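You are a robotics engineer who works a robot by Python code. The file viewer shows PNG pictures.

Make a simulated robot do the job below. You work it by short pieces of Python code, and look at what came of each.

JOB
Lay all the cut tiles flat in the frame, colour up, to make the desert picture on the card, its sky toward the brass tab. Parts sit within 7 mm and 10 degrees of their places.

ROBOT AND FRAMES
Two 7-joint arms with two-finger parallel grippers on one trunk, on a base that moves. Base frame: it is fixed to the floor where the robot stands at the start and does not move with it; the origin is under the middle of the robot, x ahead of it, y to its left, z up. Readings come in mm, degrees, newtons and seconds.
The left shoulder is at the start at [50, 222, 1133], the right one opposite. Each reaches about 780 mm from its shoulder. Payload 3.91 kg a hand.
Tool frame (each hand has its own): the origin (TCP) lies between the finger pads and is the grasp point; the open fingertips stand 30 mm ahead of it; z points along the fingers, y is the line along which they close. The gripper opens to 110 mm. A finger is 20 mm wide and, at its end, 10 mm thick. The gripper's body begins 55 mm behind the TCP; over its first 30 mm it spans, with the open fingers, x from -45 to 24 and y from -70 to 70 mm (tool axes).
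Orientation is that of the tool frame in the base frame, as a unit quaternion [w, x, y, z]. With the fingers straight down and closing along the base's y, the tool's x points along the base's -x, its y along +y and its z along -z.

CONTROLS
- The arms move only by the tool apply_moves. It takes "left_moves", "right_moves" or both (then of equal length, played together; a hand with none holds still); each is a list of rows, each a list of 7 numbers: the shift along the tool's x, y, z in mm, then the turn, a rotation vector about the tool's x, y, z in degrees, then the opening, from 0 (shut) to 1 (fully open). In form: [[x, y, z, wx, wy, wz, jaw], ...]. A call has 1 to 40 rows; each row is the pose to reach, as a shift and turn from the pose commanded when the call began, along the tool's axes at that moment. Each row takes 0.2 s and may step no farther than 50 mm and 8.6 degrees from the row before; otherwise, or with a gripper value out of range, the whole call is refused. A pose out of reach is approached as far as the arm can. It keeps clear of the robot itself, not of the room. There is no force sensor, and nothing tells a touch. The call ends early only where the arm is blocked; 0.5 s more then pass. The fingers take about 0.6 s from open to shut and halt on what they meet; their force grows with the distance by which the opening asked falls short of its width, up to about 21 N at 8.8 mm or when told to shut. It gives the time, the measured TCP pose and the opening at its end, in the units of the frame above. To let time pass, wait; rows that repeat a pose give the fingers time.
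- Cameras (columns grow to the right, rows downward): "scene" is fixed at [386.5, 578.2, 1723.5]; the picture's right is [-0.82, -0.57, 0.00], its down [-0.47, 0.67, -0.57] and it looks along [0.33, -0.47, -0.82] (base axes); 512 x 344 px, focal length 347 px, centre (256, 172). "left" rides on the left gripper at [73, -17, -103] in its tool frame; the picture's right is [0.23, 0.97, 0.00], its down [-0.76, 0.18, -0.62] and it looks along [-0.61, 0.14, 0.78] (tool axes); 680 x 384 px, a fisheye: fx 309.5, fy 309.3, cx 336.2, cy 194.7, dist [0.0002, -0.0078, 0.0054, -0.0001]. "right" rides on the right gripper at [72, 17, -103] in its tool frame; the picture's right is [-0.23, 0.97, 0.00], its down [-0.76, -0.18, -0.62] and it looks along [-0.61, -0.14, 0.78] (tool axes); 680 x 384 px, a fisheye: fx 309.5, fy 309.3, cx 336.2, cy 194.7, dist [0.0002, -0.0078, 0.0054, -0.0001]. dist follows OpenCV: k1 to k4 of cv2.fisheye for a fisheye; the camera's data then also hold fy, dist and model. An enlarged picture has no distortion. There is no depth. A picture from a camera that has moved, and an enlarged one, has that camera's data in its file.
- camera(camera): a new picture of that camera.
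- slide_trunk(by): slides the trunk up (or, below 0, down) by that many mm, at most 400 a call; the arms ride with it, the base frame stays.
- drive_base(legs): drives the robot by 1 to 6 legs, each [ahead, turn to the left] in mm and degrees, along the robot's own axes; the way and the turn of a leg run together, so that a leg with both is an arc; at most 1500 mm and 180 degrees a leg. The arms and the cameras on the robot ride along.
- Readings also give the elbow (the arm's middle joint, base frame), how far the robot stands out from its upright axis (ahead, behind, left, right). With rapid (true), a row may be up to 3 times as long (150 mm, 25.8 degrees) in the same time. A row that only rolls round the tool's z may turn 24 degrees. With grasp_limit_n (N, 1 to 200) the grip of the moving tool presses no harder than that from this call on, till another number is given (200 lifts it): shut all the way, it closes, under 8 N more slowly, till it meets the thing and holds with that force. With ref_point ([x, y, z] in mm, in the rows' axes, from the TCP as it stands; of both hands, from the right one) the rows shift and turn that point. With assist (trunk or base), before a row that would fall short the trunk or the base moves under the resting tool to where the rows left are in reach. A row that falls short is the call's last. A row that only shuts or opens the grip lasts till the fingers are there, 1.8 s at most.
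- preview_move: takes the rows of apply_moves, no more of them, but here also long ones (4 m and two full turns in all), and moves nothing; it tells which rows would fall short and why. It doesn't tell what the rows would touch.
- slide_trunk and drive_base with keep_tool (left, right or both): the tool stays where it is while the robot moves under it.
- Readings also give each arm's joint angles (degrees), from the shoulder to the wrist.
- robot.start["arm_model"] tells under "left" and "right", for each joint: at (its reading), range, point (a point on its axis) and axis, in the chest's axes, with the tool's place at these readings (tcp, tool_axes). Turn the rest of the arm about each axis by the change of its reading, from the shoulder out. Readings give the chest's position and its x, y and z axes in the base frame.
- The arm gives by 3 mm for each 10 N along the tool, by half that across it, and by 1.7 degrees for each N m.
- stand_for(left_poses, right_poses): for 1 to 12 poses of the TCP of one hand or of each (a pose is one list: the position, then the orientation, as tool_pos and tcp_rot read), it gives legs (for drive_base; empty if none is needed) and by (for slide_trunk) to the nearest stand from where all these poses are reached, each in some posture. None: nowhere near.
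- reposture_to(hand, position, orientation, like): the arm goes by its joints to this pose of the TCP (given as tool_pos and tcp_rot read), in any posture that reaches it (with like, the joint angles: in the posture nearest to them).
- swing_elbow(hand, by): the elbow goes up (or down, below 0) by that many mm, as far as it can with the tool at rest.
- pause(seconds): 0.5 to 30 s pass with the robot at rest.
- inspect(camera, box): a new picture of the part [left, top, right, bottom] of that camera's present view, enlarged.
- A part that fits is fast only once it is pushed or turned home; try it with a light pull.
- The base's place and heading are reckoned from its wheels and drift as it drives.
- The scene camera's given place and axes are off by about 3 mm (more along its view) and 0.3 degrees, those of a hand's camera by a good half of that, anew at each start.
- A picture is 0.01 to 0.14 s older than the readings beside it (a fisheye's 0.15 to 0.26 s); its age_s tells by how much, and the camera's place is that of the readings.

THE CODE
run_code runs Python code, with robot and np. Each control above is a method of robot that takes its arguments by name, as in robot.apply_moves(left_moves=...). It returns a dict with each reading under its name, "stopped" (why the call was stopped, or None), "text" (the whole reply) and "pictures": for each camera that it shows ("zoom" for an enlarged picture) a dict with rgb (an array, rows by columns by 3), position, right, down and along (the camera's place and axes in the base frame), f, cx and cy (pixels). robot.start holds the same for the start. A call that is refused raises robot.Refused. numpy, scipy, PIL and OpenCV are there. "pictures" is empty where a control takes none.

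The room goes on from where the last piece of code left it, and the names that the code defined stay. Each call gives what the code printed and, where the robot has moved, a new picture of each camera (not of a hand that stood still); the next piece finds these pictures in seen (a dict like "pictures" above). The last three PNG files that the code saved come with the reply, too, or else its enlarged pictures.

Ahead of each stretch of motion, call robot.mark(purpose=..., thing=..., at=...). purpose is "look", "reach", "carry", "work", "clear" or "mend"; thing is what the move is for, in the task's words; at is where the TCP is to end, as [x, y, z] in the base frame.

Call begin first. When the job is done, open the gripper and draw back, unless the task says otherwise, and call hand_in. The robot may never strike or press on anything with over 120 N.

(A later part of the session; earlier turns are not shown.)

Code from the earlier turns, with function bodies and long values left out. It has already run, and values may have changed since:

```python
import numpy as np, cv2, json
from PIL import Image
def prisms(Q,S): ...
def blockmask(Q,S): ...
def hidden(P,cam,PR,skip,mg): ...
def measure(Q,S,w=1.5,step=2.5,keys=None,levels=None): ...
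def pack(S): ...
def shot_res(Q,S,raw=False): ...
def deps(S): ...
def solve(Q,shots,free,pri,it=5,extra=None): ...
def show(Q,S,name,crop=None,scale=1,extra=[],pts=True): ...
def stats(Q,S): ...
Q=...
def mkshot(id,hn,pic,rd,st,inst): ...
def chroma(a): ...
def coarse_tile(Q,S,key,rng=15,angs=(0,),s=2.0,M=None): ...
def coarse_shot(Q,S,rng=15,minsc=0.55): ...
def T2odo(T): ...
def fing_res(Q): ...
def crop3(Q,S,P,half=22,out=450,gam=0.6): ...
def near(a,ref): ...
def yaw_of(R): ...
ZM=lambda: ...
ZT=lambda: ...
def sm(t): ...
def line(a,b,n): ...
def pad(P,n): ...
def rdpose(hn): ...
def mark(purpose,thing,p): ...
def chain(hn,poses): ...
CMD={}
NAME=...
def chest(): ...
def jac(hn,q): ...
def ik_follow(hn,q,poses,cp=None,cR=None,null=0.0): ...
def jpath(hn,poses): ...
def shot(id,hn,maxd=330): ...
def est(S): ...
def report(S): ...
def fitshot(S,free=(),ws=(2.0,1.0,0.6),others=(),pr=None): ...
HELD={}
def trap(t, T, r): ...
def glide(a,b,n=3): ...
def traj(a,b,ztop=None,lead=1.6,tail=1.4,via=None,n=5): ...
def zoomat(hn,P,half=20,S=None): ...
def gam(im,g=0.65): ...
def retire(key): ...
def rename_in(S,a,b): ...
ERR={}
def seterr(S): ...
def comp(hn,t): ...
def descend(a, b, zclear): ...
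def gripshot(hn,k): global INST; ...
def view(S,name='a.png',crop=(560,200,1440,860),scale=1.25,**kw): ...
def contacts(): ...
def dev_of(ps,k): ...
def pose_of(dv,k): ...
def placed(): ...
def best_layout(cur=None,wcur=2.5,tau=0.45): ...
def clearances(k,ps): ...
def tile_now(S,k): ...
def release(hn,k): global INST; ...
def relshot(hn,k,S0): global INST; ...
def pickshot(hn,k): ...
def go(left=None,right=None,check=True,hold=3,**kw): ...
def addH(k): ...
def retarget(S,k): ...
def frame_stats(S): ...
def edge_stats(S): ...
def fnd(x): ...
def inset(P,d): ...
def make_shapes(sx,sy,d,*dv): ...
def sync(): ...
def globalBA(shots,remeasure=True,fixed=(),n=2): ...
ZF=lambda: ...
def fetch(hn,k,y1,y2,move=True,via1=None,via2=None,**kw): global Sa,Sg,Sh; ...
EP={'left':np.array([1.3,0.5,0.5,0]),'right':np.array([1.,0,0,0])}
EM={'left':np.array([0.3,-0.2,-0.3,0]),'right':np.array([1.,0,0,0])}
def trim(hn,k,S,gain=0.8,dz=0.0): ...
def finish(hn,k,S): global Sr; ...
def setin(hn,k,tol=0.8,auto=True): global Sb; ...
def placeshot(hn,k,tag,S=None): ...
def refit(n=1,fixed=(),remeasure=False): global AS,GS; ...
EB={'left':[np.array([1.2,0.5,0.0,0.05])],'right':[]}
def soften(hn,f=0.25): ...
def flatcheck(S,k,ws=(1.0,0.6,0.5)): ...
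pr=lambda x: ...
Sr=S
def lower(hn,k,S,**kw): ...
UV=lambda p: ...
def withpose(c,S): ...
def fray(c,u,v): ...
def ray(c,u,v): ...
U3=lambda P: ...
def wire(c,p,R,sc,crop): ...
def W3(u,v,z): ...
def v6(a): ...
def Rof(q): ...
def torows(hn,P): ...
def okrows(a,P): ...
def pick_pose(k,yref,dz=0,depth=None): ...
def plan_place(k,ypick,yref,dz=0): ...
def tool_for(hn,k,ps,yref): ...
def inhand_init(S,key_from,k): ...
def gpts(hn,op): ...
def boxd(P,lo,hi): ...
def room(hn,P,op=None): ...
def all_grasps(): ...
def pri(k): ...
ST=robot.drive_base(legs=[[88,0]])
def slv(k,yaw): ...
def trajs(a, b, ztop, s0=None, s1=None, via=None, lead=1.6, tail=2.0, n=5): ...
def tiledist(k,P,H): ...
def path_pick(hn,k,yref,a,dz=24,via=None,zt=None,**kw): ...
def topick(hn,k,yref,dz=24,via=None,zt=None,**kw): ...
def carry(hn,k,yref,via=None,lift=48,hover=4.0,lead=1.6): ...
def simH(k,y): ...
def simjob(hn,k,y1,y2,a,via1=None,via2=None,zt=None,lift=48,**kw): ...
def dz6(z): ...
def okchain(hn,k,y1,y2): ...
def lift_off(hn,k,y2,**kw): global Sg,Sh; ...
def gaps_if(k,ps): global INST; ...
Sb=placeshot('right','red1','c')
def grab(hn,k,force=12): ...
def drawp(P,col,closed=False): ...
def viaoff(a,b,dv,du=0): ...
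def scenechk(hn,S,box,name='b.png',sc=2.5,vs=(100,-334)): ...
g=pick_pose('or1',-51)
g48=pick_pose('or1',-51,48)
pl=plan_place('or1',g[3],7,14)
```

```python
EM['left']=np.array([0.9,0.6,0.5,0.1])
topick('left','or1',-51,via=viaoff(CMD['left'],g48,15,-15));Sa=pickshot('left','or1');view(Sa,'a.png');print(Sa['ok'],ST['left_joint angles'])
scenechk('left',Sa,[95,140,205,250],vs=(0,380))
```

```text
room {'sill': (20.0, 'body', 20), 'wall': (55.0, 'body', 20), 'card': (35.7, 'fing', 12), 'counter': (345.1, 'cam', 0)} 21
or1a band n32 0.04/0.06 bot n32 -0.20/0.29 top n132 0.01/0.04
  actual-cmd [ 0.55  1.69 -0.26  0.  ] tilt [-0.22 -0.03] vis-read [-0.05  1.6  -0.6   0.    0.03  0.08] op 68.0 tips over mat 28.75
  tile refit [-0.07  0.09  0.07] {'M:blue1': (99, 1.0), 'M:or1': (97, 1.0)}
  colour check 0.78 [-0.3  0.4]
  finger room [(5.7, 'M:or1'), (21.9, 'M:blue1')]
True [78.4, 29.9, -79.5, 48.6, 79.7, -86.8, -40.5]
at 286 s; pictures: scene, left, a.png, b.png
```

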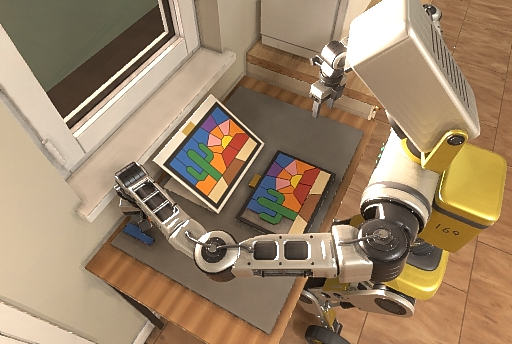

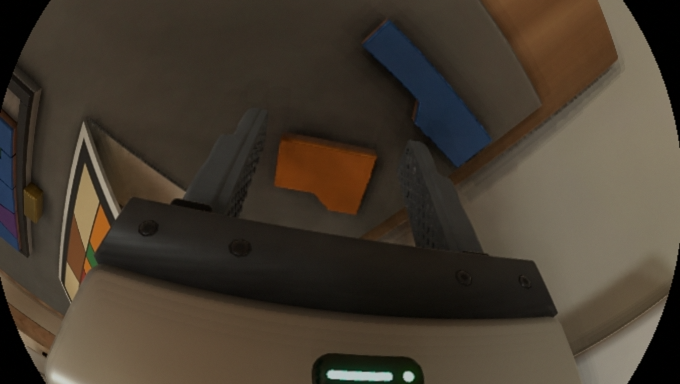

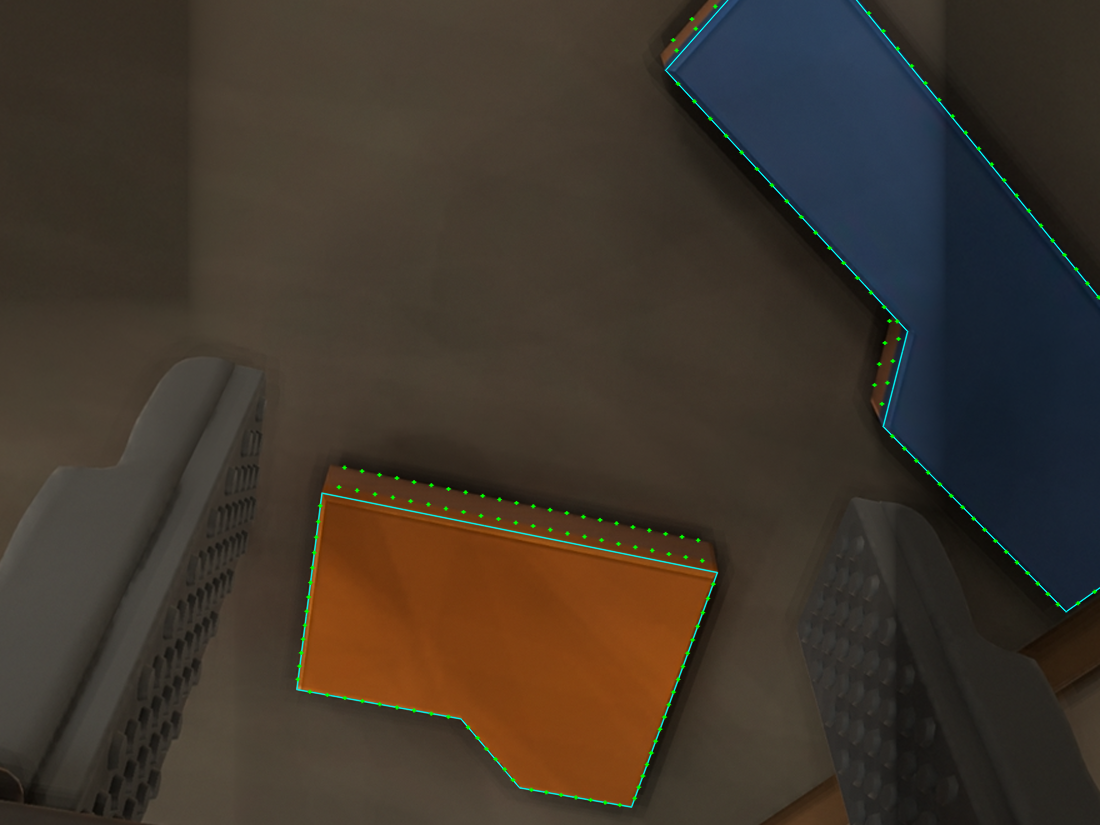

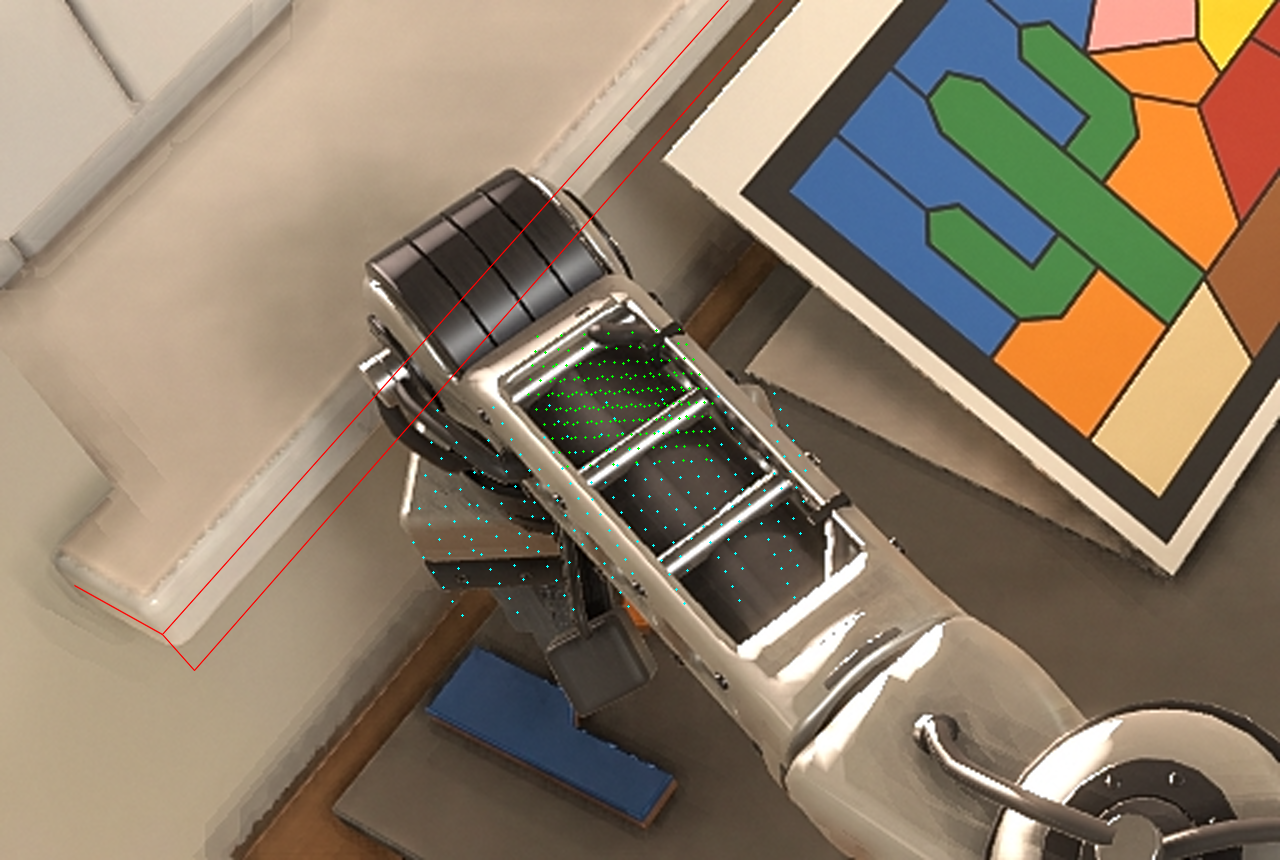

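```python
ERR['left']=np.array([0.7,1.3,0.0,0.03])
EP['left']=np.array([1.6,0.0,0.6,0.05])
lift_off('left','or1',7);print(ST['left_joint angles'])
```

```text
or1 opening 56.2 width 56.6 t 288.7
or1g band n43 0.01/0.04 bot n26 -0.17/0.26 top n88 0.00/0.03
  actual-cmd [ 0.55  1.18 -0.21  0.34] tilt [-0.39 -0.09] vis-read [ 0.61  0.24 -0.02 -0.02 -0.    0.04] op 56.2 tips over mat 4.81
  shift on closing [-0.13 -0.4   0.37]
  in hand [-10.93   1.94  26.16 -89.94   0.     0.  ]
or1 dev [-0.3  -0.19 -0.05] layout min gap 0.92 fingers over ['trunk', 'sand1']
room {'sill': (12.2, 'body', 0), 'wall': (47.2, 'body', 0), 'card': (50.2, 'bulge', 0), 'counter': (509.1, 'body', 15)} tile-card 48.9 16
or1h band n116 0.00/0.07 bot n22 -0.14/0.21 ib n3 0.03/0.04 top n228 -0.02/0.06
  actual-cmd [ 0.51 -1.25  0.43  0.02] tilt [-0.14 -0.1 ] vis-read [ 0.13 -1.01  0.62  0.07 -0.02 -0.03] op 56.2 tips over mat 27.25
  slip [-0.06 -0.01  0.02 -0.05  0.05  0.22] moved {'sand1': [-0.17, 0.21, 0.1]}
  off target [-0.95 -1.34 -0.1 ] bottom over floor 13.39 tips over floor 18.27 
  clear now {'armL': 1.16, 'trunk': -0.04, 'sand1': -0.17, 'rim': 2.29} at target {'armL': 1.09, 'trunk': 1.14, 'sand1': 1.0, 'rim': 1.11} worst [('or1', 'sand1', np.float64(1.0)), ('armL', 'or1', np.float64(1.08)), ('or1', None, np.float64(1.11))]
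[67.2, 42.1, -86.0, 139.4, 70.3, -95.0, 95.8]
at 293 s; pictures: scene, left, b.png
```

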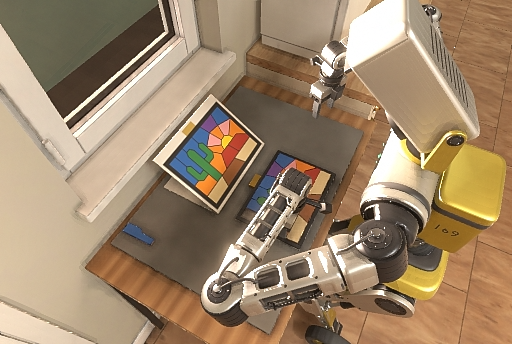

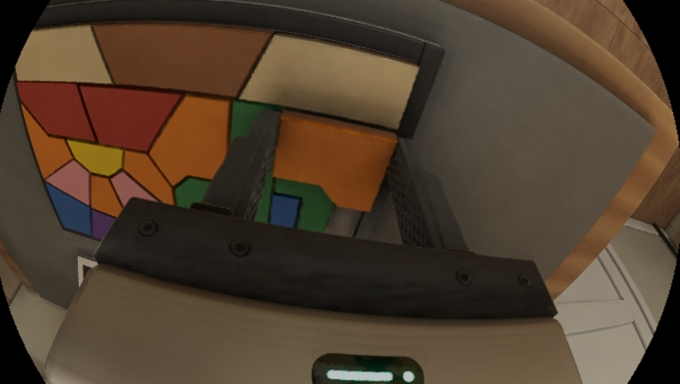

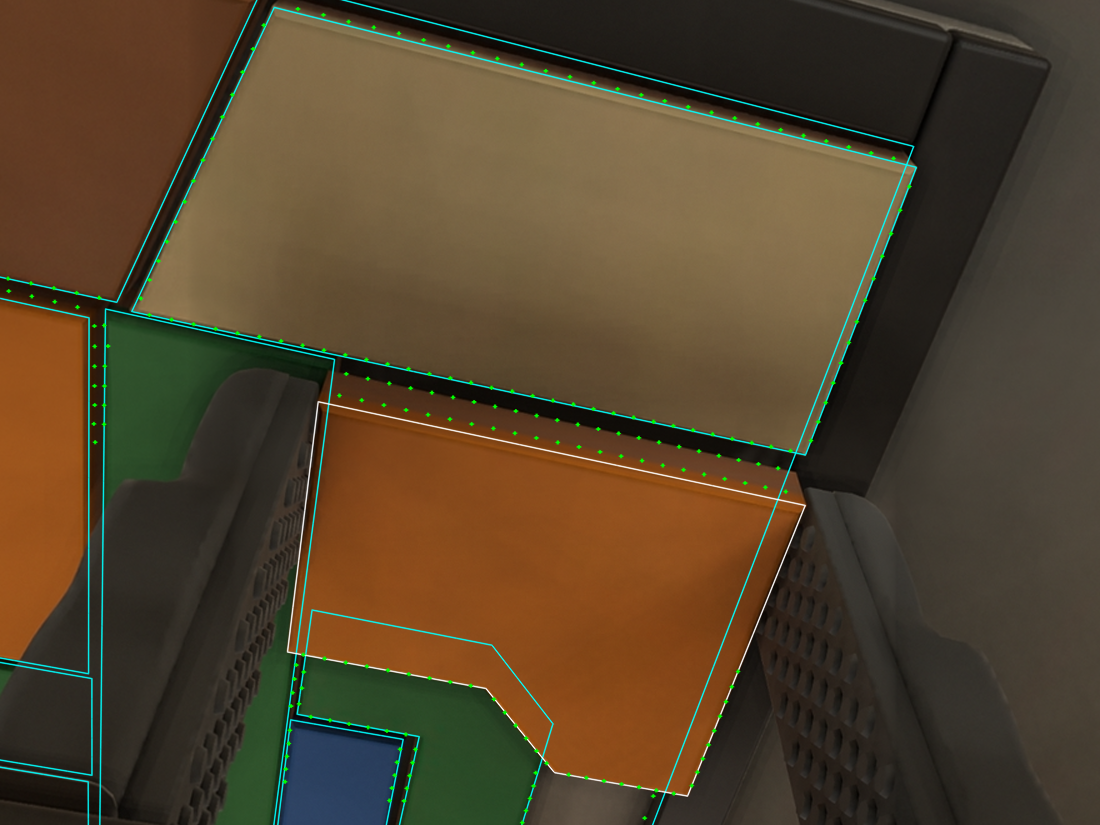

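```python
EB['left']=[];ERR['left'][2]=0.6
setin('left','or1',tol=0.7);print(HELD)
```

```text
or1b band n113 -0.00/0.05 ib n2 0.06/0.08 top n215 -0.01/0.06
  actual-cmd [ 0.88 -1.48  1.25  0.38] tilt [-0.16 -0.08] vis-read [-0.8  -0.25 -0.27  0.11  0.06 -0.08] op 56.2 tips over mat 20.29
  slip [ 0.02 -0.   -0.02  0.01  0.04  0.06] moved {}
  off target [ 0.38 -0.22  0.34] bottom over floor 6.45 tips over floor 11.31 
  clear now {'armL': 0.63, 'trunk': 0.78, 'sand1': 1.53, 'rim': 1.25} at target {'armL': 1.15, 'trunk': 1.16, 'sand1': 1.05, 'rim': 1.14} worst [('or1', 'sand1', np.float64(1.06)), ('or1', None, np.float64(1.14)), ('or1', None, np.float64(1.14))]
  z off 0.65
or1r band n100 -0.01/0.06 ib n4 0.10/0.15 top n235 -0.00/0.05
  actual-cmd [ 0.87 -1.51  1.43  0.39] tilt [-0.17 -0.09] vis-read [-0.87 -0.28 -0.19  0.09  0.06 -0.07] op 61.0 tips over mat 20.47
  moved {'or1': [0.26, 0.28, -0.14]} 
  dev [-0.28  0.4   0.21] clear {'armL': 0.44, 'trunk': 1.14, 'sand1': 1.76, 'rim': 1.06} layout [('blue1', 'or1', np.float64(1.16)), ('blue1', None, np.float64(1.17)), ('blue1', None, np.float64(1.23))]
{}
at 295 s; pictures: scene, left, b.png, c.png
```

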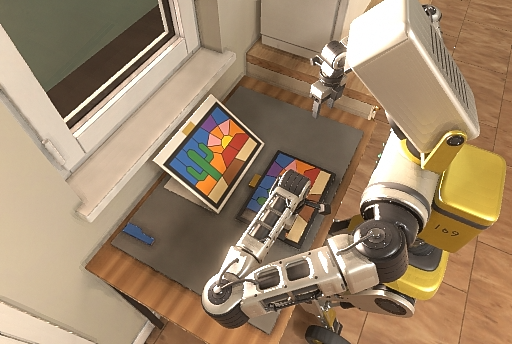

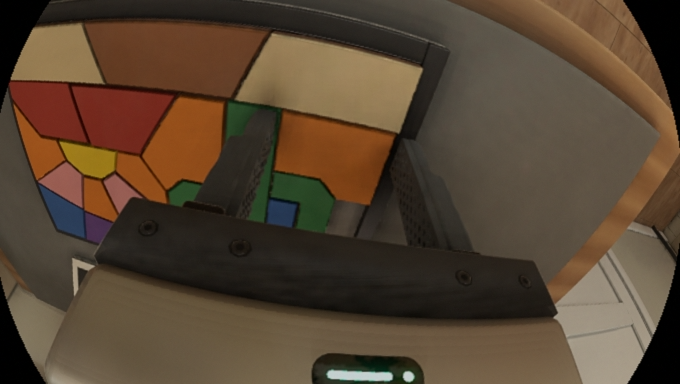

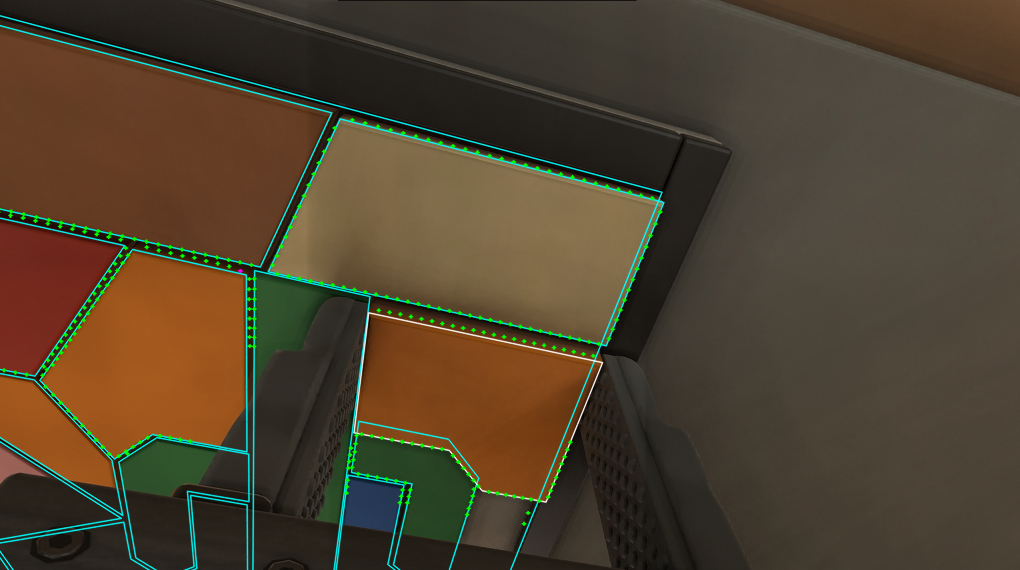

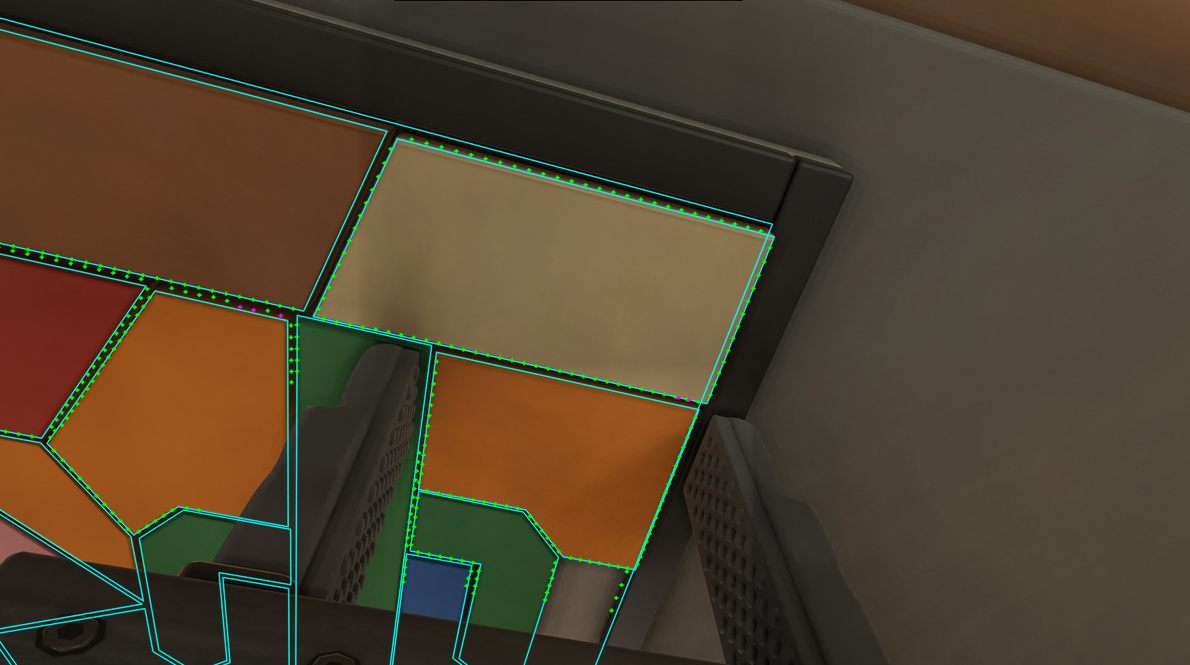

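```python
flatcheck(Sr,'or1',ws=(0.6,0.5));refit();seterr(Sr)
simjob('left','blue1',9,7,CMD['left']);print(simH('blue1',9))
if okchain('left','blue1',9,7):
    EM['left']=np.array([0.6,1.4,-0.2,0.1])
    topick('left','blue1',9);Sa=pickshot('left','blue1');view(Sa,'a.png',crop=(500,0,1500,1000),scale=1);print(Sa['ok'],ST['left_joint angles'])
```

```text
or1 corner heights [-0.7 -0.2 -0.   0.5  0.3 -0.9] sd [0.52 0.09 0.49 0.33 1.2  1.  ] rms 0.08
{'shape': [260.08, 180.17, 0.7, 0.27, -0.04, 0.01], 'thk': [8.72, 2.53], 'zm': [813.04], 'frd': [261.46, 181.44, 12.0, 8.0, 13.32], 'fr': [607.35, 82.42, -82.83], 'mt:left': [-1.26, 0.13, -0.33, -0.07, -0.12, 0.18], 'mt:right': [0.87, 1.59, -1.7, 0.04, 0.01, -0.06], 'fing': [0.61, -0.03]}
zi [0.97] {'sand2': [-1.23, 0.06, 0.21], 'or2': [-0.13, 0.56, -0.17], 'blue2': [0.29, -0.75, 0.09], 'armL': [-0.16, -0.47, -0.46], 'blue4': [-0.24, 0.43, 0.14], 'trunk': [-0.34, -0.69, -0.19], 'pink1': [-0.23, 0.41, 0.47], 'purple': [-0.01, 0.04, -0.04], 'or4': [0.7, 0.22, 0.3], 'sand1': [-1.2, 0.12, 0.19], 'brown': [-1.19, -0.36, 0.03], 'armR': [-0.5, 0.1, 0.03], 'pink2': [0.69, -0.8, 0.26], 'red2': [0.81, -1.09, 0.03], 'or5': [0.48, -0.32, 0.34], 'red1': [-0.25, 0.3, 0.2], 'blue5': [-0.23, -0.7, 0.27], 'sun': [-0.41, -0.35, -0.8], 'blue3': [0.08, 0.15, -0.02], 'or3': [-0.03, 0.1, -0.01], 'or1': [-0.25, 0.28, 0.23]} 18s
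[('blue2g', 0.84), ('pink2g', 0.9)]
blue1 pick [865.1 431.3 848.6   8.8  30.6   0. ] [912. 320.] place [616.9 204.5 871.    7.2  18.6   0. ] [638. 126.]
  in  16 {'sill': (24.2, 'bulge', 15), 'wall': (56.0, 'wrist', 15), 'card': (57.0, 'fing', 7), 'counter': (510.3, 'body', 0)}
  down {'sill': (23.3, 'bulge', 3), 'wall': (55.2, 'wrist', 3), 'card': (111.5, 'body', 3), 'counter': (720.3, 'body', 3)}
  out 15 {'sill': (23.3, 'bulge', 0), 'wall': (55.2, 'wrist', 0), 'card': (57.2, 'fing', 6), 'counter': (527.6, 'body', 14)} tile-card 34.0
[-22.19776413  -2.95892646  26.8        -90.           0.
   0.        ]
every row is in reach
room {'sill': (24.1, 'bulge', 15), 'wall': (56.0, 'wrist', 15), 'card': (55.9, 'fing', 7), 'counter': (510.3, 'body', 0)} 16
blue1a band n24 -0.02/0.04 bot n8 -0.20/0.29 top n45 0.00/0.02
  actual-cmd [-0.24  0.83 -0.03  0.04] tilt [-0.38  0.09] vis-read [ 0.14 -0.22  0.38 -0.01 -0.01 -0.  ] op 30.6 tips over mat 29.69
  tile refit [-0.11  0.17 -0.05] {'M:blue1': (77, 1.0)}
  colour check 0.66 [-0.4 -0.6]
  finger room [(6.0, 'M:blue1')]
True [78.2, 30.0, -75.8, 39.1, 77.6, -87.3, 9.8]
at 299 s; pictures: scene, left, a.png
```

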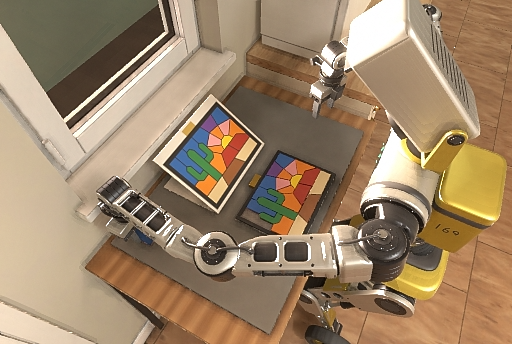

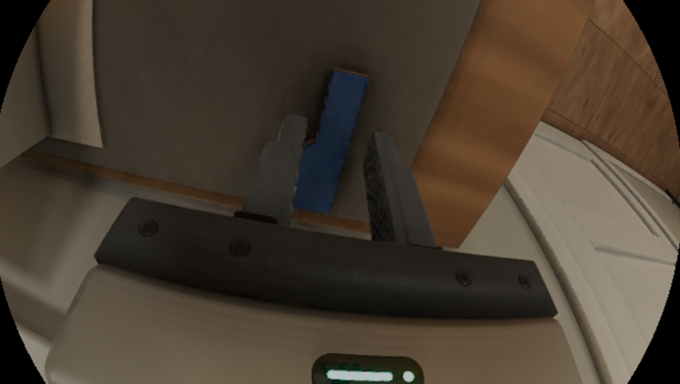

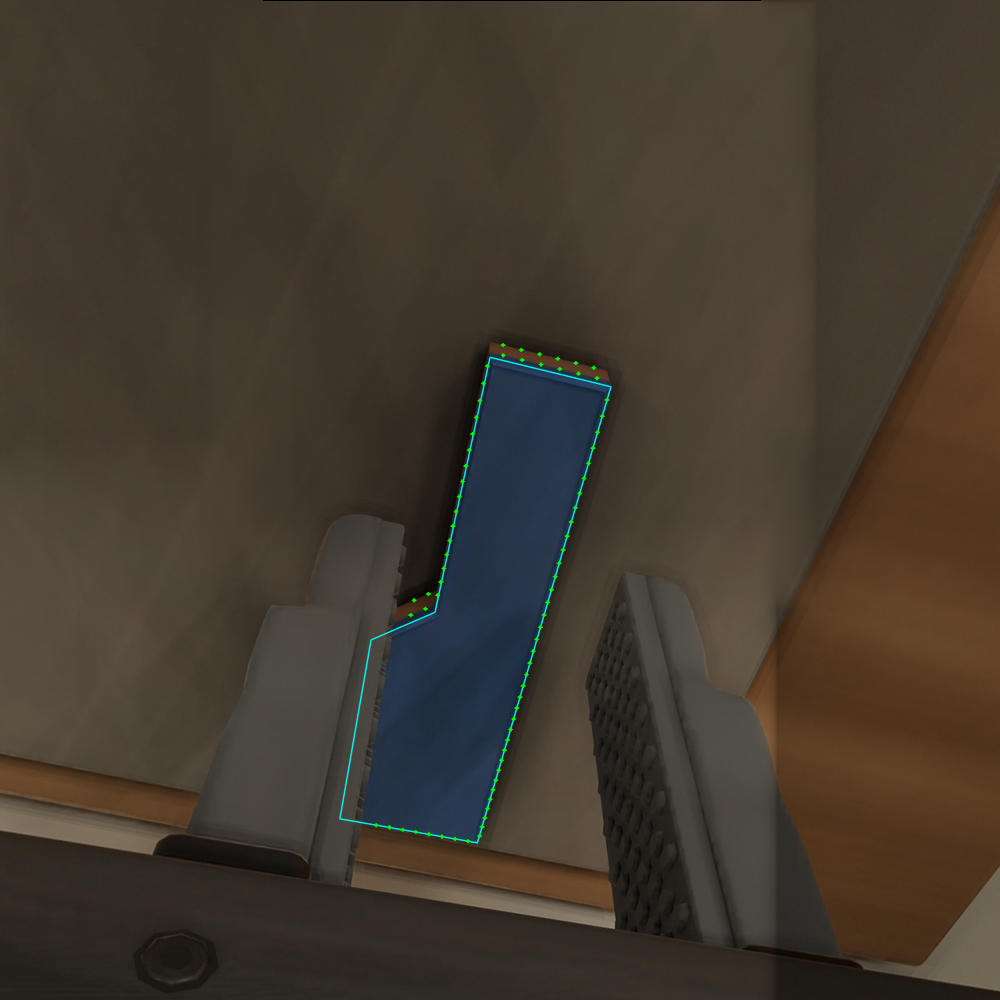

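```python
EP['left']=np.array([0.8,-0.8,0.6,0.15])
lift_off('left','blue1',7);print(ST['left_joint angles'],Q['H:blue1'])
```

```text
blue1 opening 18.4 width 18.6 t 301.6
blue1g band n12 0.02/0.06 bot n6 -0.18/0.27 top n19 -0.01/0.02
  actual-cmd [ 0.65  1.45 -1.14  0.  ] tilt [-0.34  0.09] vis-read [ 0.    0.    0.08 -0.    0.01 -0.  ] op 18.4 tips over mat 3.90
  shift on closing [ 0.81  0.22 -0.29]
  in hand [-22.12  -3.18  25.15 -90.25   0.     0.  ]
blue1 dev [-0.07  0.08 -0.12] layout min gap 1.21 fingers over ['armL']
room {'sill': (23.2, 'bulge', 0), 'wall': (55.1, 'wrist', 0), 'card': (57.3, 'fing', 6), 'counter': (528.6, 'body', 14)} tile-card 34.6 15
blue1h band n51 0.03/0.09 bot n6 -0.17/0.25 top n268 0.01/0.06
  actual-cmd [ 1.09 -1.88  0.42  0.07] tilt [-0.24  0.15] vis-read [-0.27  0.08 -0.02  0.05  0.08 -0.04] op 18.3 tips over mat 26.23
  slip [-0.03 -0.01  0.   -0.01  0.   -0.09] moved {'or1': [-0.1, -0.07, 0.35]}
  off target [ 0.35 -1.23 -0.09] bottom over floor 13.33 tips over floor 17.26 
  clear now {'blue2': 0.35, 'armL': 0.1, 'or1': 1.47, 'rim': 1.11} at target {'blue2': 1.67, 'armL': 1.29, 'or1': 1.29, 'rim': 1.26} worst [('blue1', None, np.float64(1.25)), ('blue1', 'or1', np.float64(1.28)), ('blue1', 'armL', np.float64(1.28))]
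[68.3, 45.0, -82.1, 126.9, 73.3, -92.7, 80.6] [-2.21480423e+01 -3.19942033e+00  2.51523984e+01 -9.02688409e+01
  1.30624820e-04 -9.21224646e-02]
at 305 s; pictures: scene, left, b.png
```

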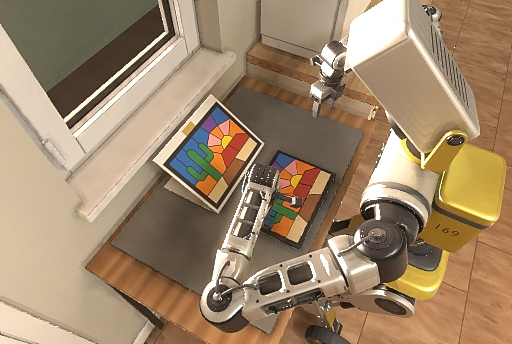

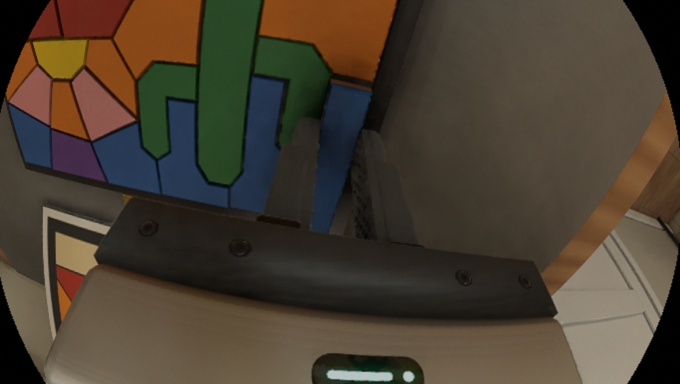

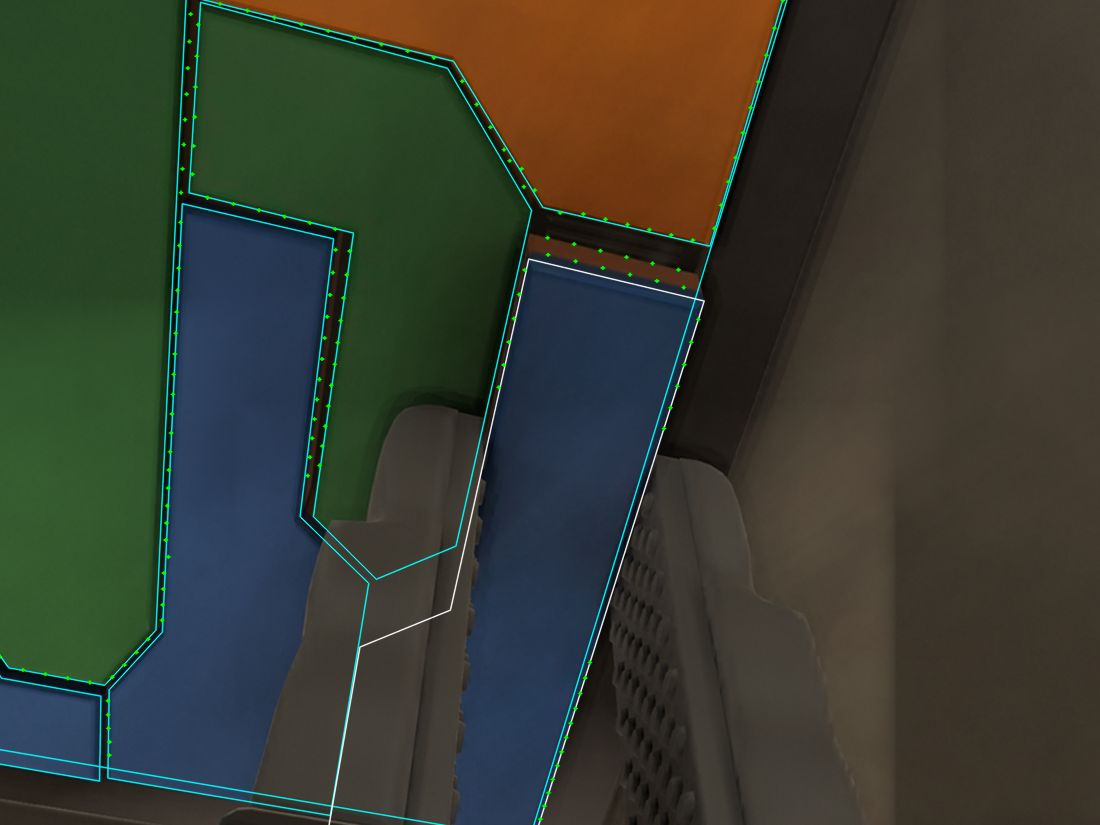

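```python
EB['left']=[];ERR['left']=ERR['left']+np.array([0.25,-0.15,0.55,0.05])
setin('left','blue1',tol=0.8);print(HELD)
```

```text
blue1b band n45 0.03/0.08 bot n6 -0.16/0.24 top n257 0.01/0.06
  actual-cmd [ 1.38 -1.07  1.34  0.05] tilt [-0.21  0.13] vis-read [-0.27 -0.26 -0.26  0.09  0.08 -0.01] op 18.3 tips over mat 20.00
  slip [-0.02  0.   -0.   -0.    0.   -0.09] moved {'armL': [0.04, 0.02, -0.22], 'or1': [-0.12, 0.03, 0.22]}
  off target [ 0.07  0.86 -0.03] bottom over floor 7.12 tips over floor 11.04 
  clear now {'blue2': 2.56, 'armL': 2.12, 'or1': 1.54, 'rim': 0.35} at target {'blue2': 1.74, 'armL': 1.25, 'or1': 1.35, 'rim': 1.23} worst [('blue1', None, np.float64(1.22)), ('blue1', 'armL', np.float64(1.24)), ('blue1', 'or1', np.float64(1.34))]
  z off 0.37
NOT RELEASED, off 0.89
{'left': 'H:blue1'}
at 307 s; pictures: scene, left, b.png
```

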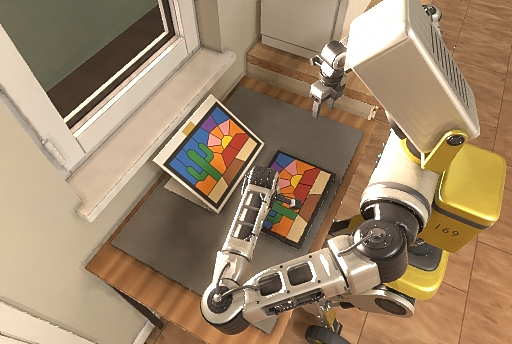

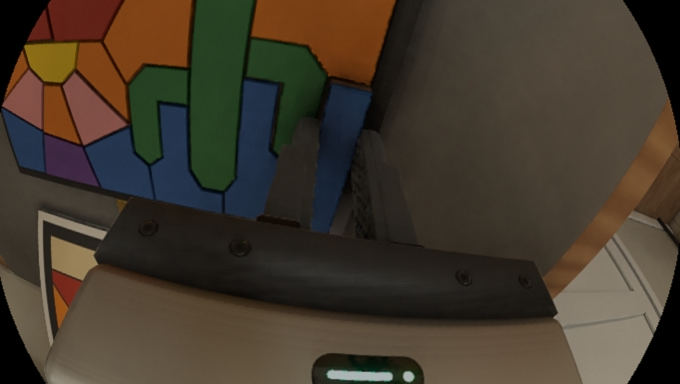

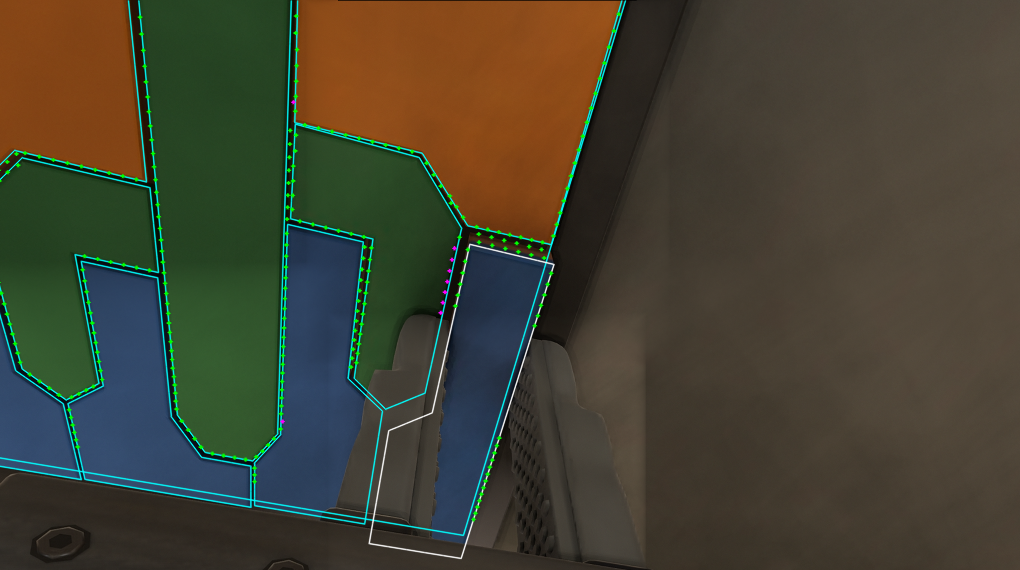

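```python
trim('left','blue1',Sb,gain=0.65)
Sb=placeshot('left','blue1','c')
c_=clearances('blue1',tile_now(Sb,'blue1')[0])
if c_['rim']>0.75 and min(c_.values())>0.35:
    finish('left','blue1',Sb);flatcheck(Sr,'blue1',ws=(0.6,0.5))
else: view(Sb,'b.png')
print(HELD)
```

```text
trim [-0.12 -0.96  0.    0.03]
blue1c band n45 0.01/0.04 top n254 0.01/0.06
  actual-cmd [ 0.52 -0.92  1.26  0.04] tilt [-0.21  0.12] vis-read [ 0.25 -0.86  0.06  0.06  0.05  0.  ] op 18.3 tips over mat 19.91
  slip [ 0.04  0.   -0.    0.01  0.    0.01] moved {}
  off target [-0.88  0.37  0.01] bottom over floor 7.04 tips over floor 10.95 
  clear now {'blue2': 2.23, 'armL': 1.31, 'or1': 0.56, 'rim': 0.72} at target {'blue2': 1.74, 'armL': 1.21, 'or1': 1.38, 'rim': 1.19} worst [('blue1', None, np.float64(1.19)), ('blue1', 'armL', np.float64(1.2)), ('blue1', 'or1', np.float64(1.37))]
{'left': 'H:blue1'}
at 308 s; pictures: scene, b.png
```

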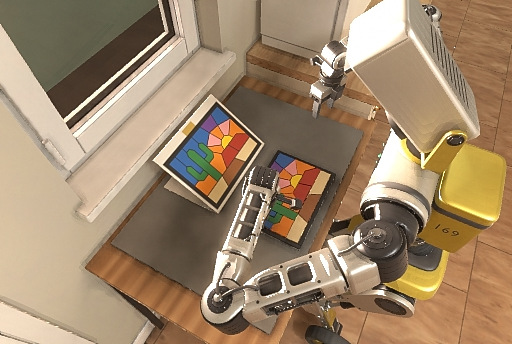

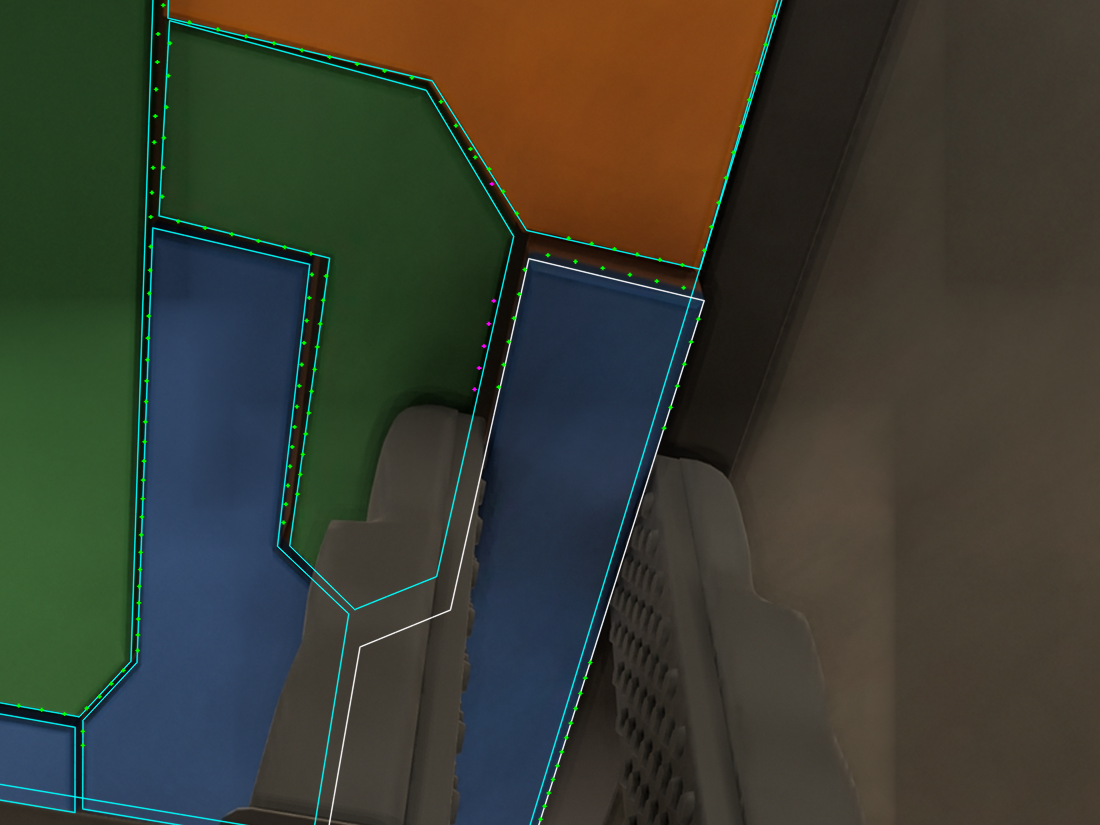

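```python
finish('left','blue1',Sb);flatcheck(Sr,'blue1',ws=(0.6,0.5));view(Sr,'a.png')
```

```text
blue1r band n34 0.04/0.07 top n267 0.01/0.06
  actual-cmd [ 0.49 -0.94  1.2   0.05] tilt [-0.25  0.1 ] vis-read [ 0.17 -0.83  0.05  0.02  0.03  0.02] op 22.6 tips over mat 19.86
  moved {'or1': [0.07, 0.01, -0.28]} 
  dev [-0.77 -0.93 -0.02] clear {'blue2': 2.45, 'armL': 1.46, 'or1': 0.47, 'rim': 0.66} layout 
blue1 corner heights [0.1 0.1 0.4 0.5 0.8 0.8] sd [3.   0.49 2.3  0.61 4.99 3.2 ] rms 0.02
at 309 s; pictures: scene, left, c.png, a.png
```

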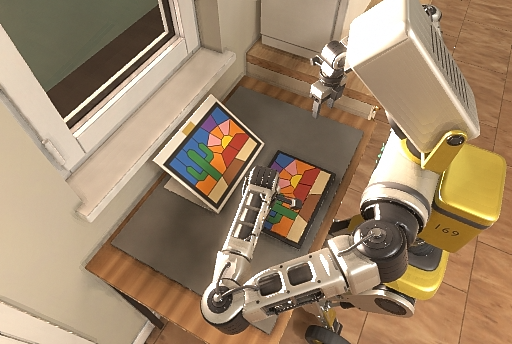

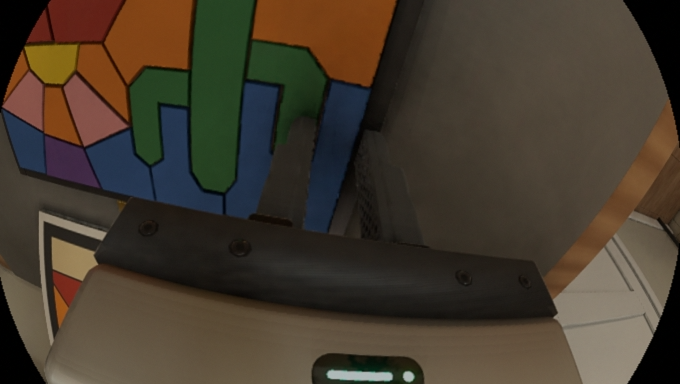

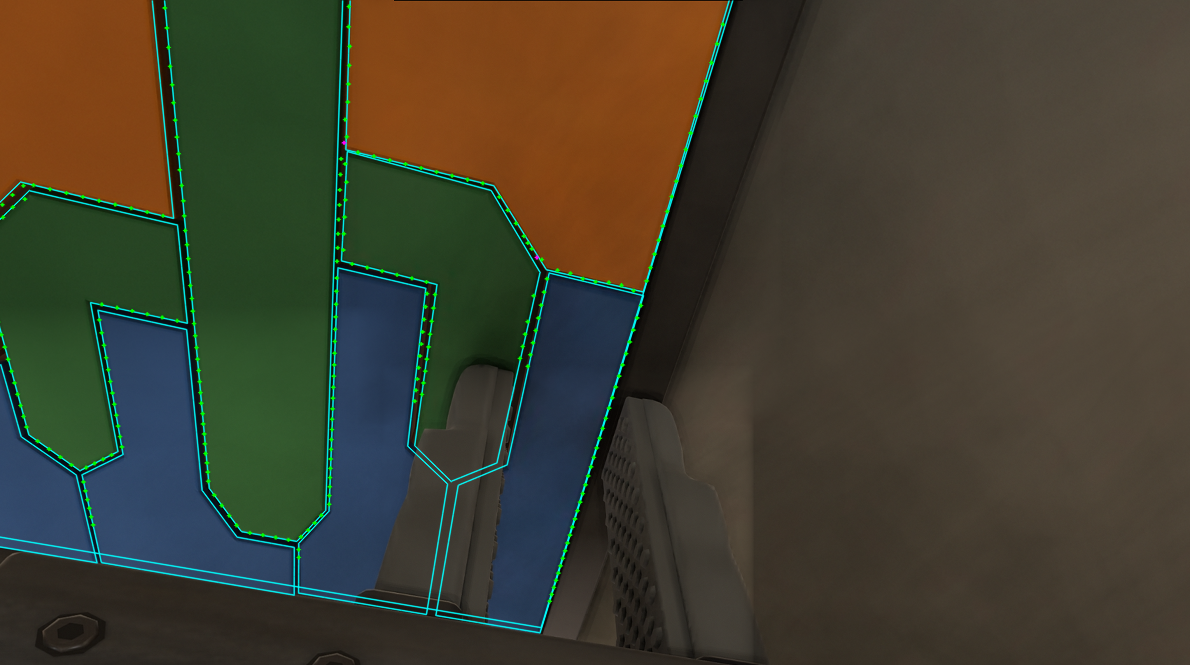

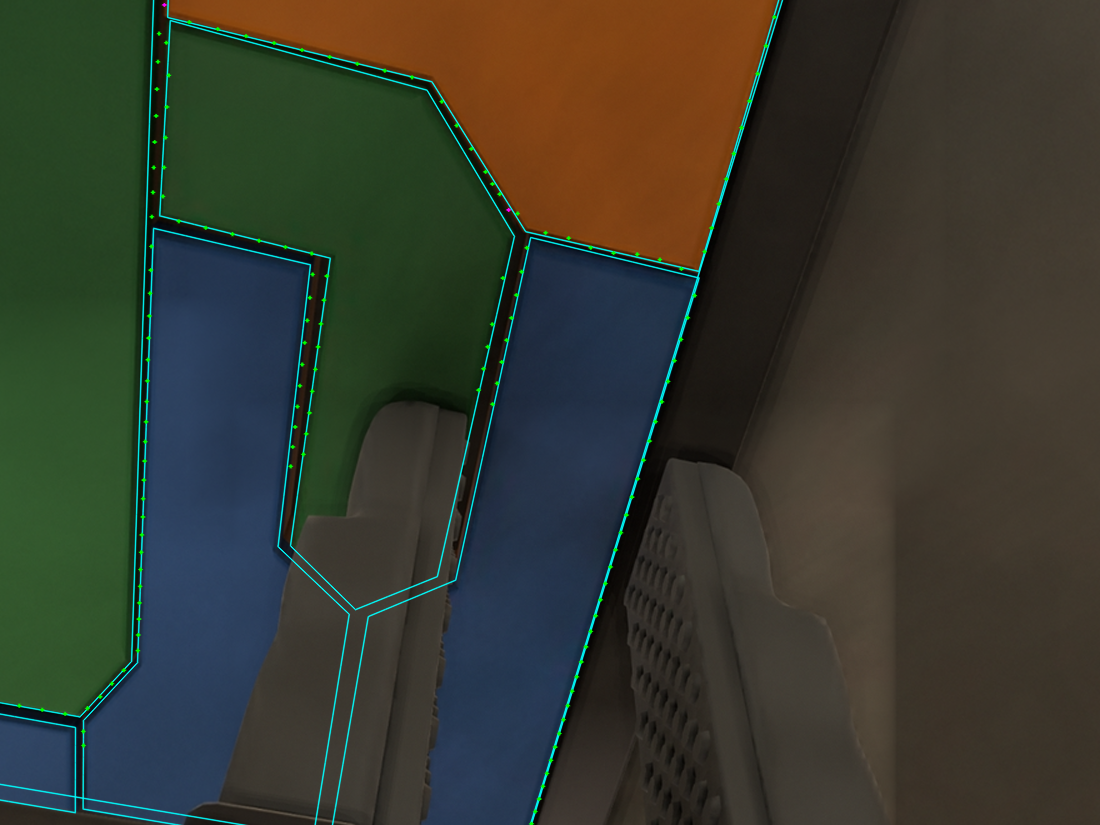

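```python
pkl=np.r_[W3(715,285,945),CMD['left'][3],80,0]
P=trajs(CMD['left'],pkl,945,lead=2.0);print(len(P),room('left',P),P[:3].round(1))
mark('clear',NAME['blue1'],pkl);go(left=P)
print(ST['text'])
z=robot.inspect(camera='scene',box=[228,140,348,260])['pictures']['zoom']
Image.fromarray(cv2.resize(z['rgb'],None,fx=2.5,fy=2.5,interpolation=cv2.INTER_CUBIC)).save('a.png')
z2=robot.inspect(camera='scene',box=[145,88,275,218])['pictures']['zoom']
Image.fromarray(cv2.resize(z2['rgb'],None,fx=2.5,fy=2.5,interpolation=cv2.INTER_CUBIC)).save('b.png')
```

```text
10 {'sill': (223.1, 'bulge', 9), 'wall': (252.5, 'wrist', 9), 'card': (125.3, 'fing', 0), 'counter': (529.4, 'body', 0)} [[615.4 206.2 869.6   7.2  22.8   0. ]
 [615.4 206.2 890.2   7.2  22.8   0. ]
 [616.3 208.6 915.8   7.2  23.6   0. ]]
t: 311.6
left_tool_pos: [674.1, 370.2, 944.4]
left_tcp_rot: [0.001, -0.062, 0.998, -0.001]
left_opening: 79.2
left_joint angles: [75.6, 65.8, -71.7, 111.9, 86.5, -96.7, 45.2]
left_elbow: [433.8, 530.3, 1101.5]
right_tool_pos: [660.3, -209.6, 935.5]
right_tcp_rot: [0.001, 0.993, -0.12, 0.003]
right_opening: 59.4
right_joint angles: [103.5, 75.0, -105.8, 131.9, 90.4, -85.7, -102.9]
right_elbow: [512.9, -457.1, 1146.2]
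left joints allow a turn about the tool's z of: [210.0, -120.0]
trunk travel left (down, up): [-372.0, 110.0]
robot x, y, heading: [305.3, 29.3, 6.7]
stands out: [451.0, 293.0, 553.0, 569.0]
chest position: [309.1, 27.7, 1128.5]
chest axes: [[0.9926, 0.1215, 0.0], [-0.1215, 0.9926, 0.0], [0.0, 0.0, 1.0]]
at 312 s; pictures: scene, left, a.png, b.png
```

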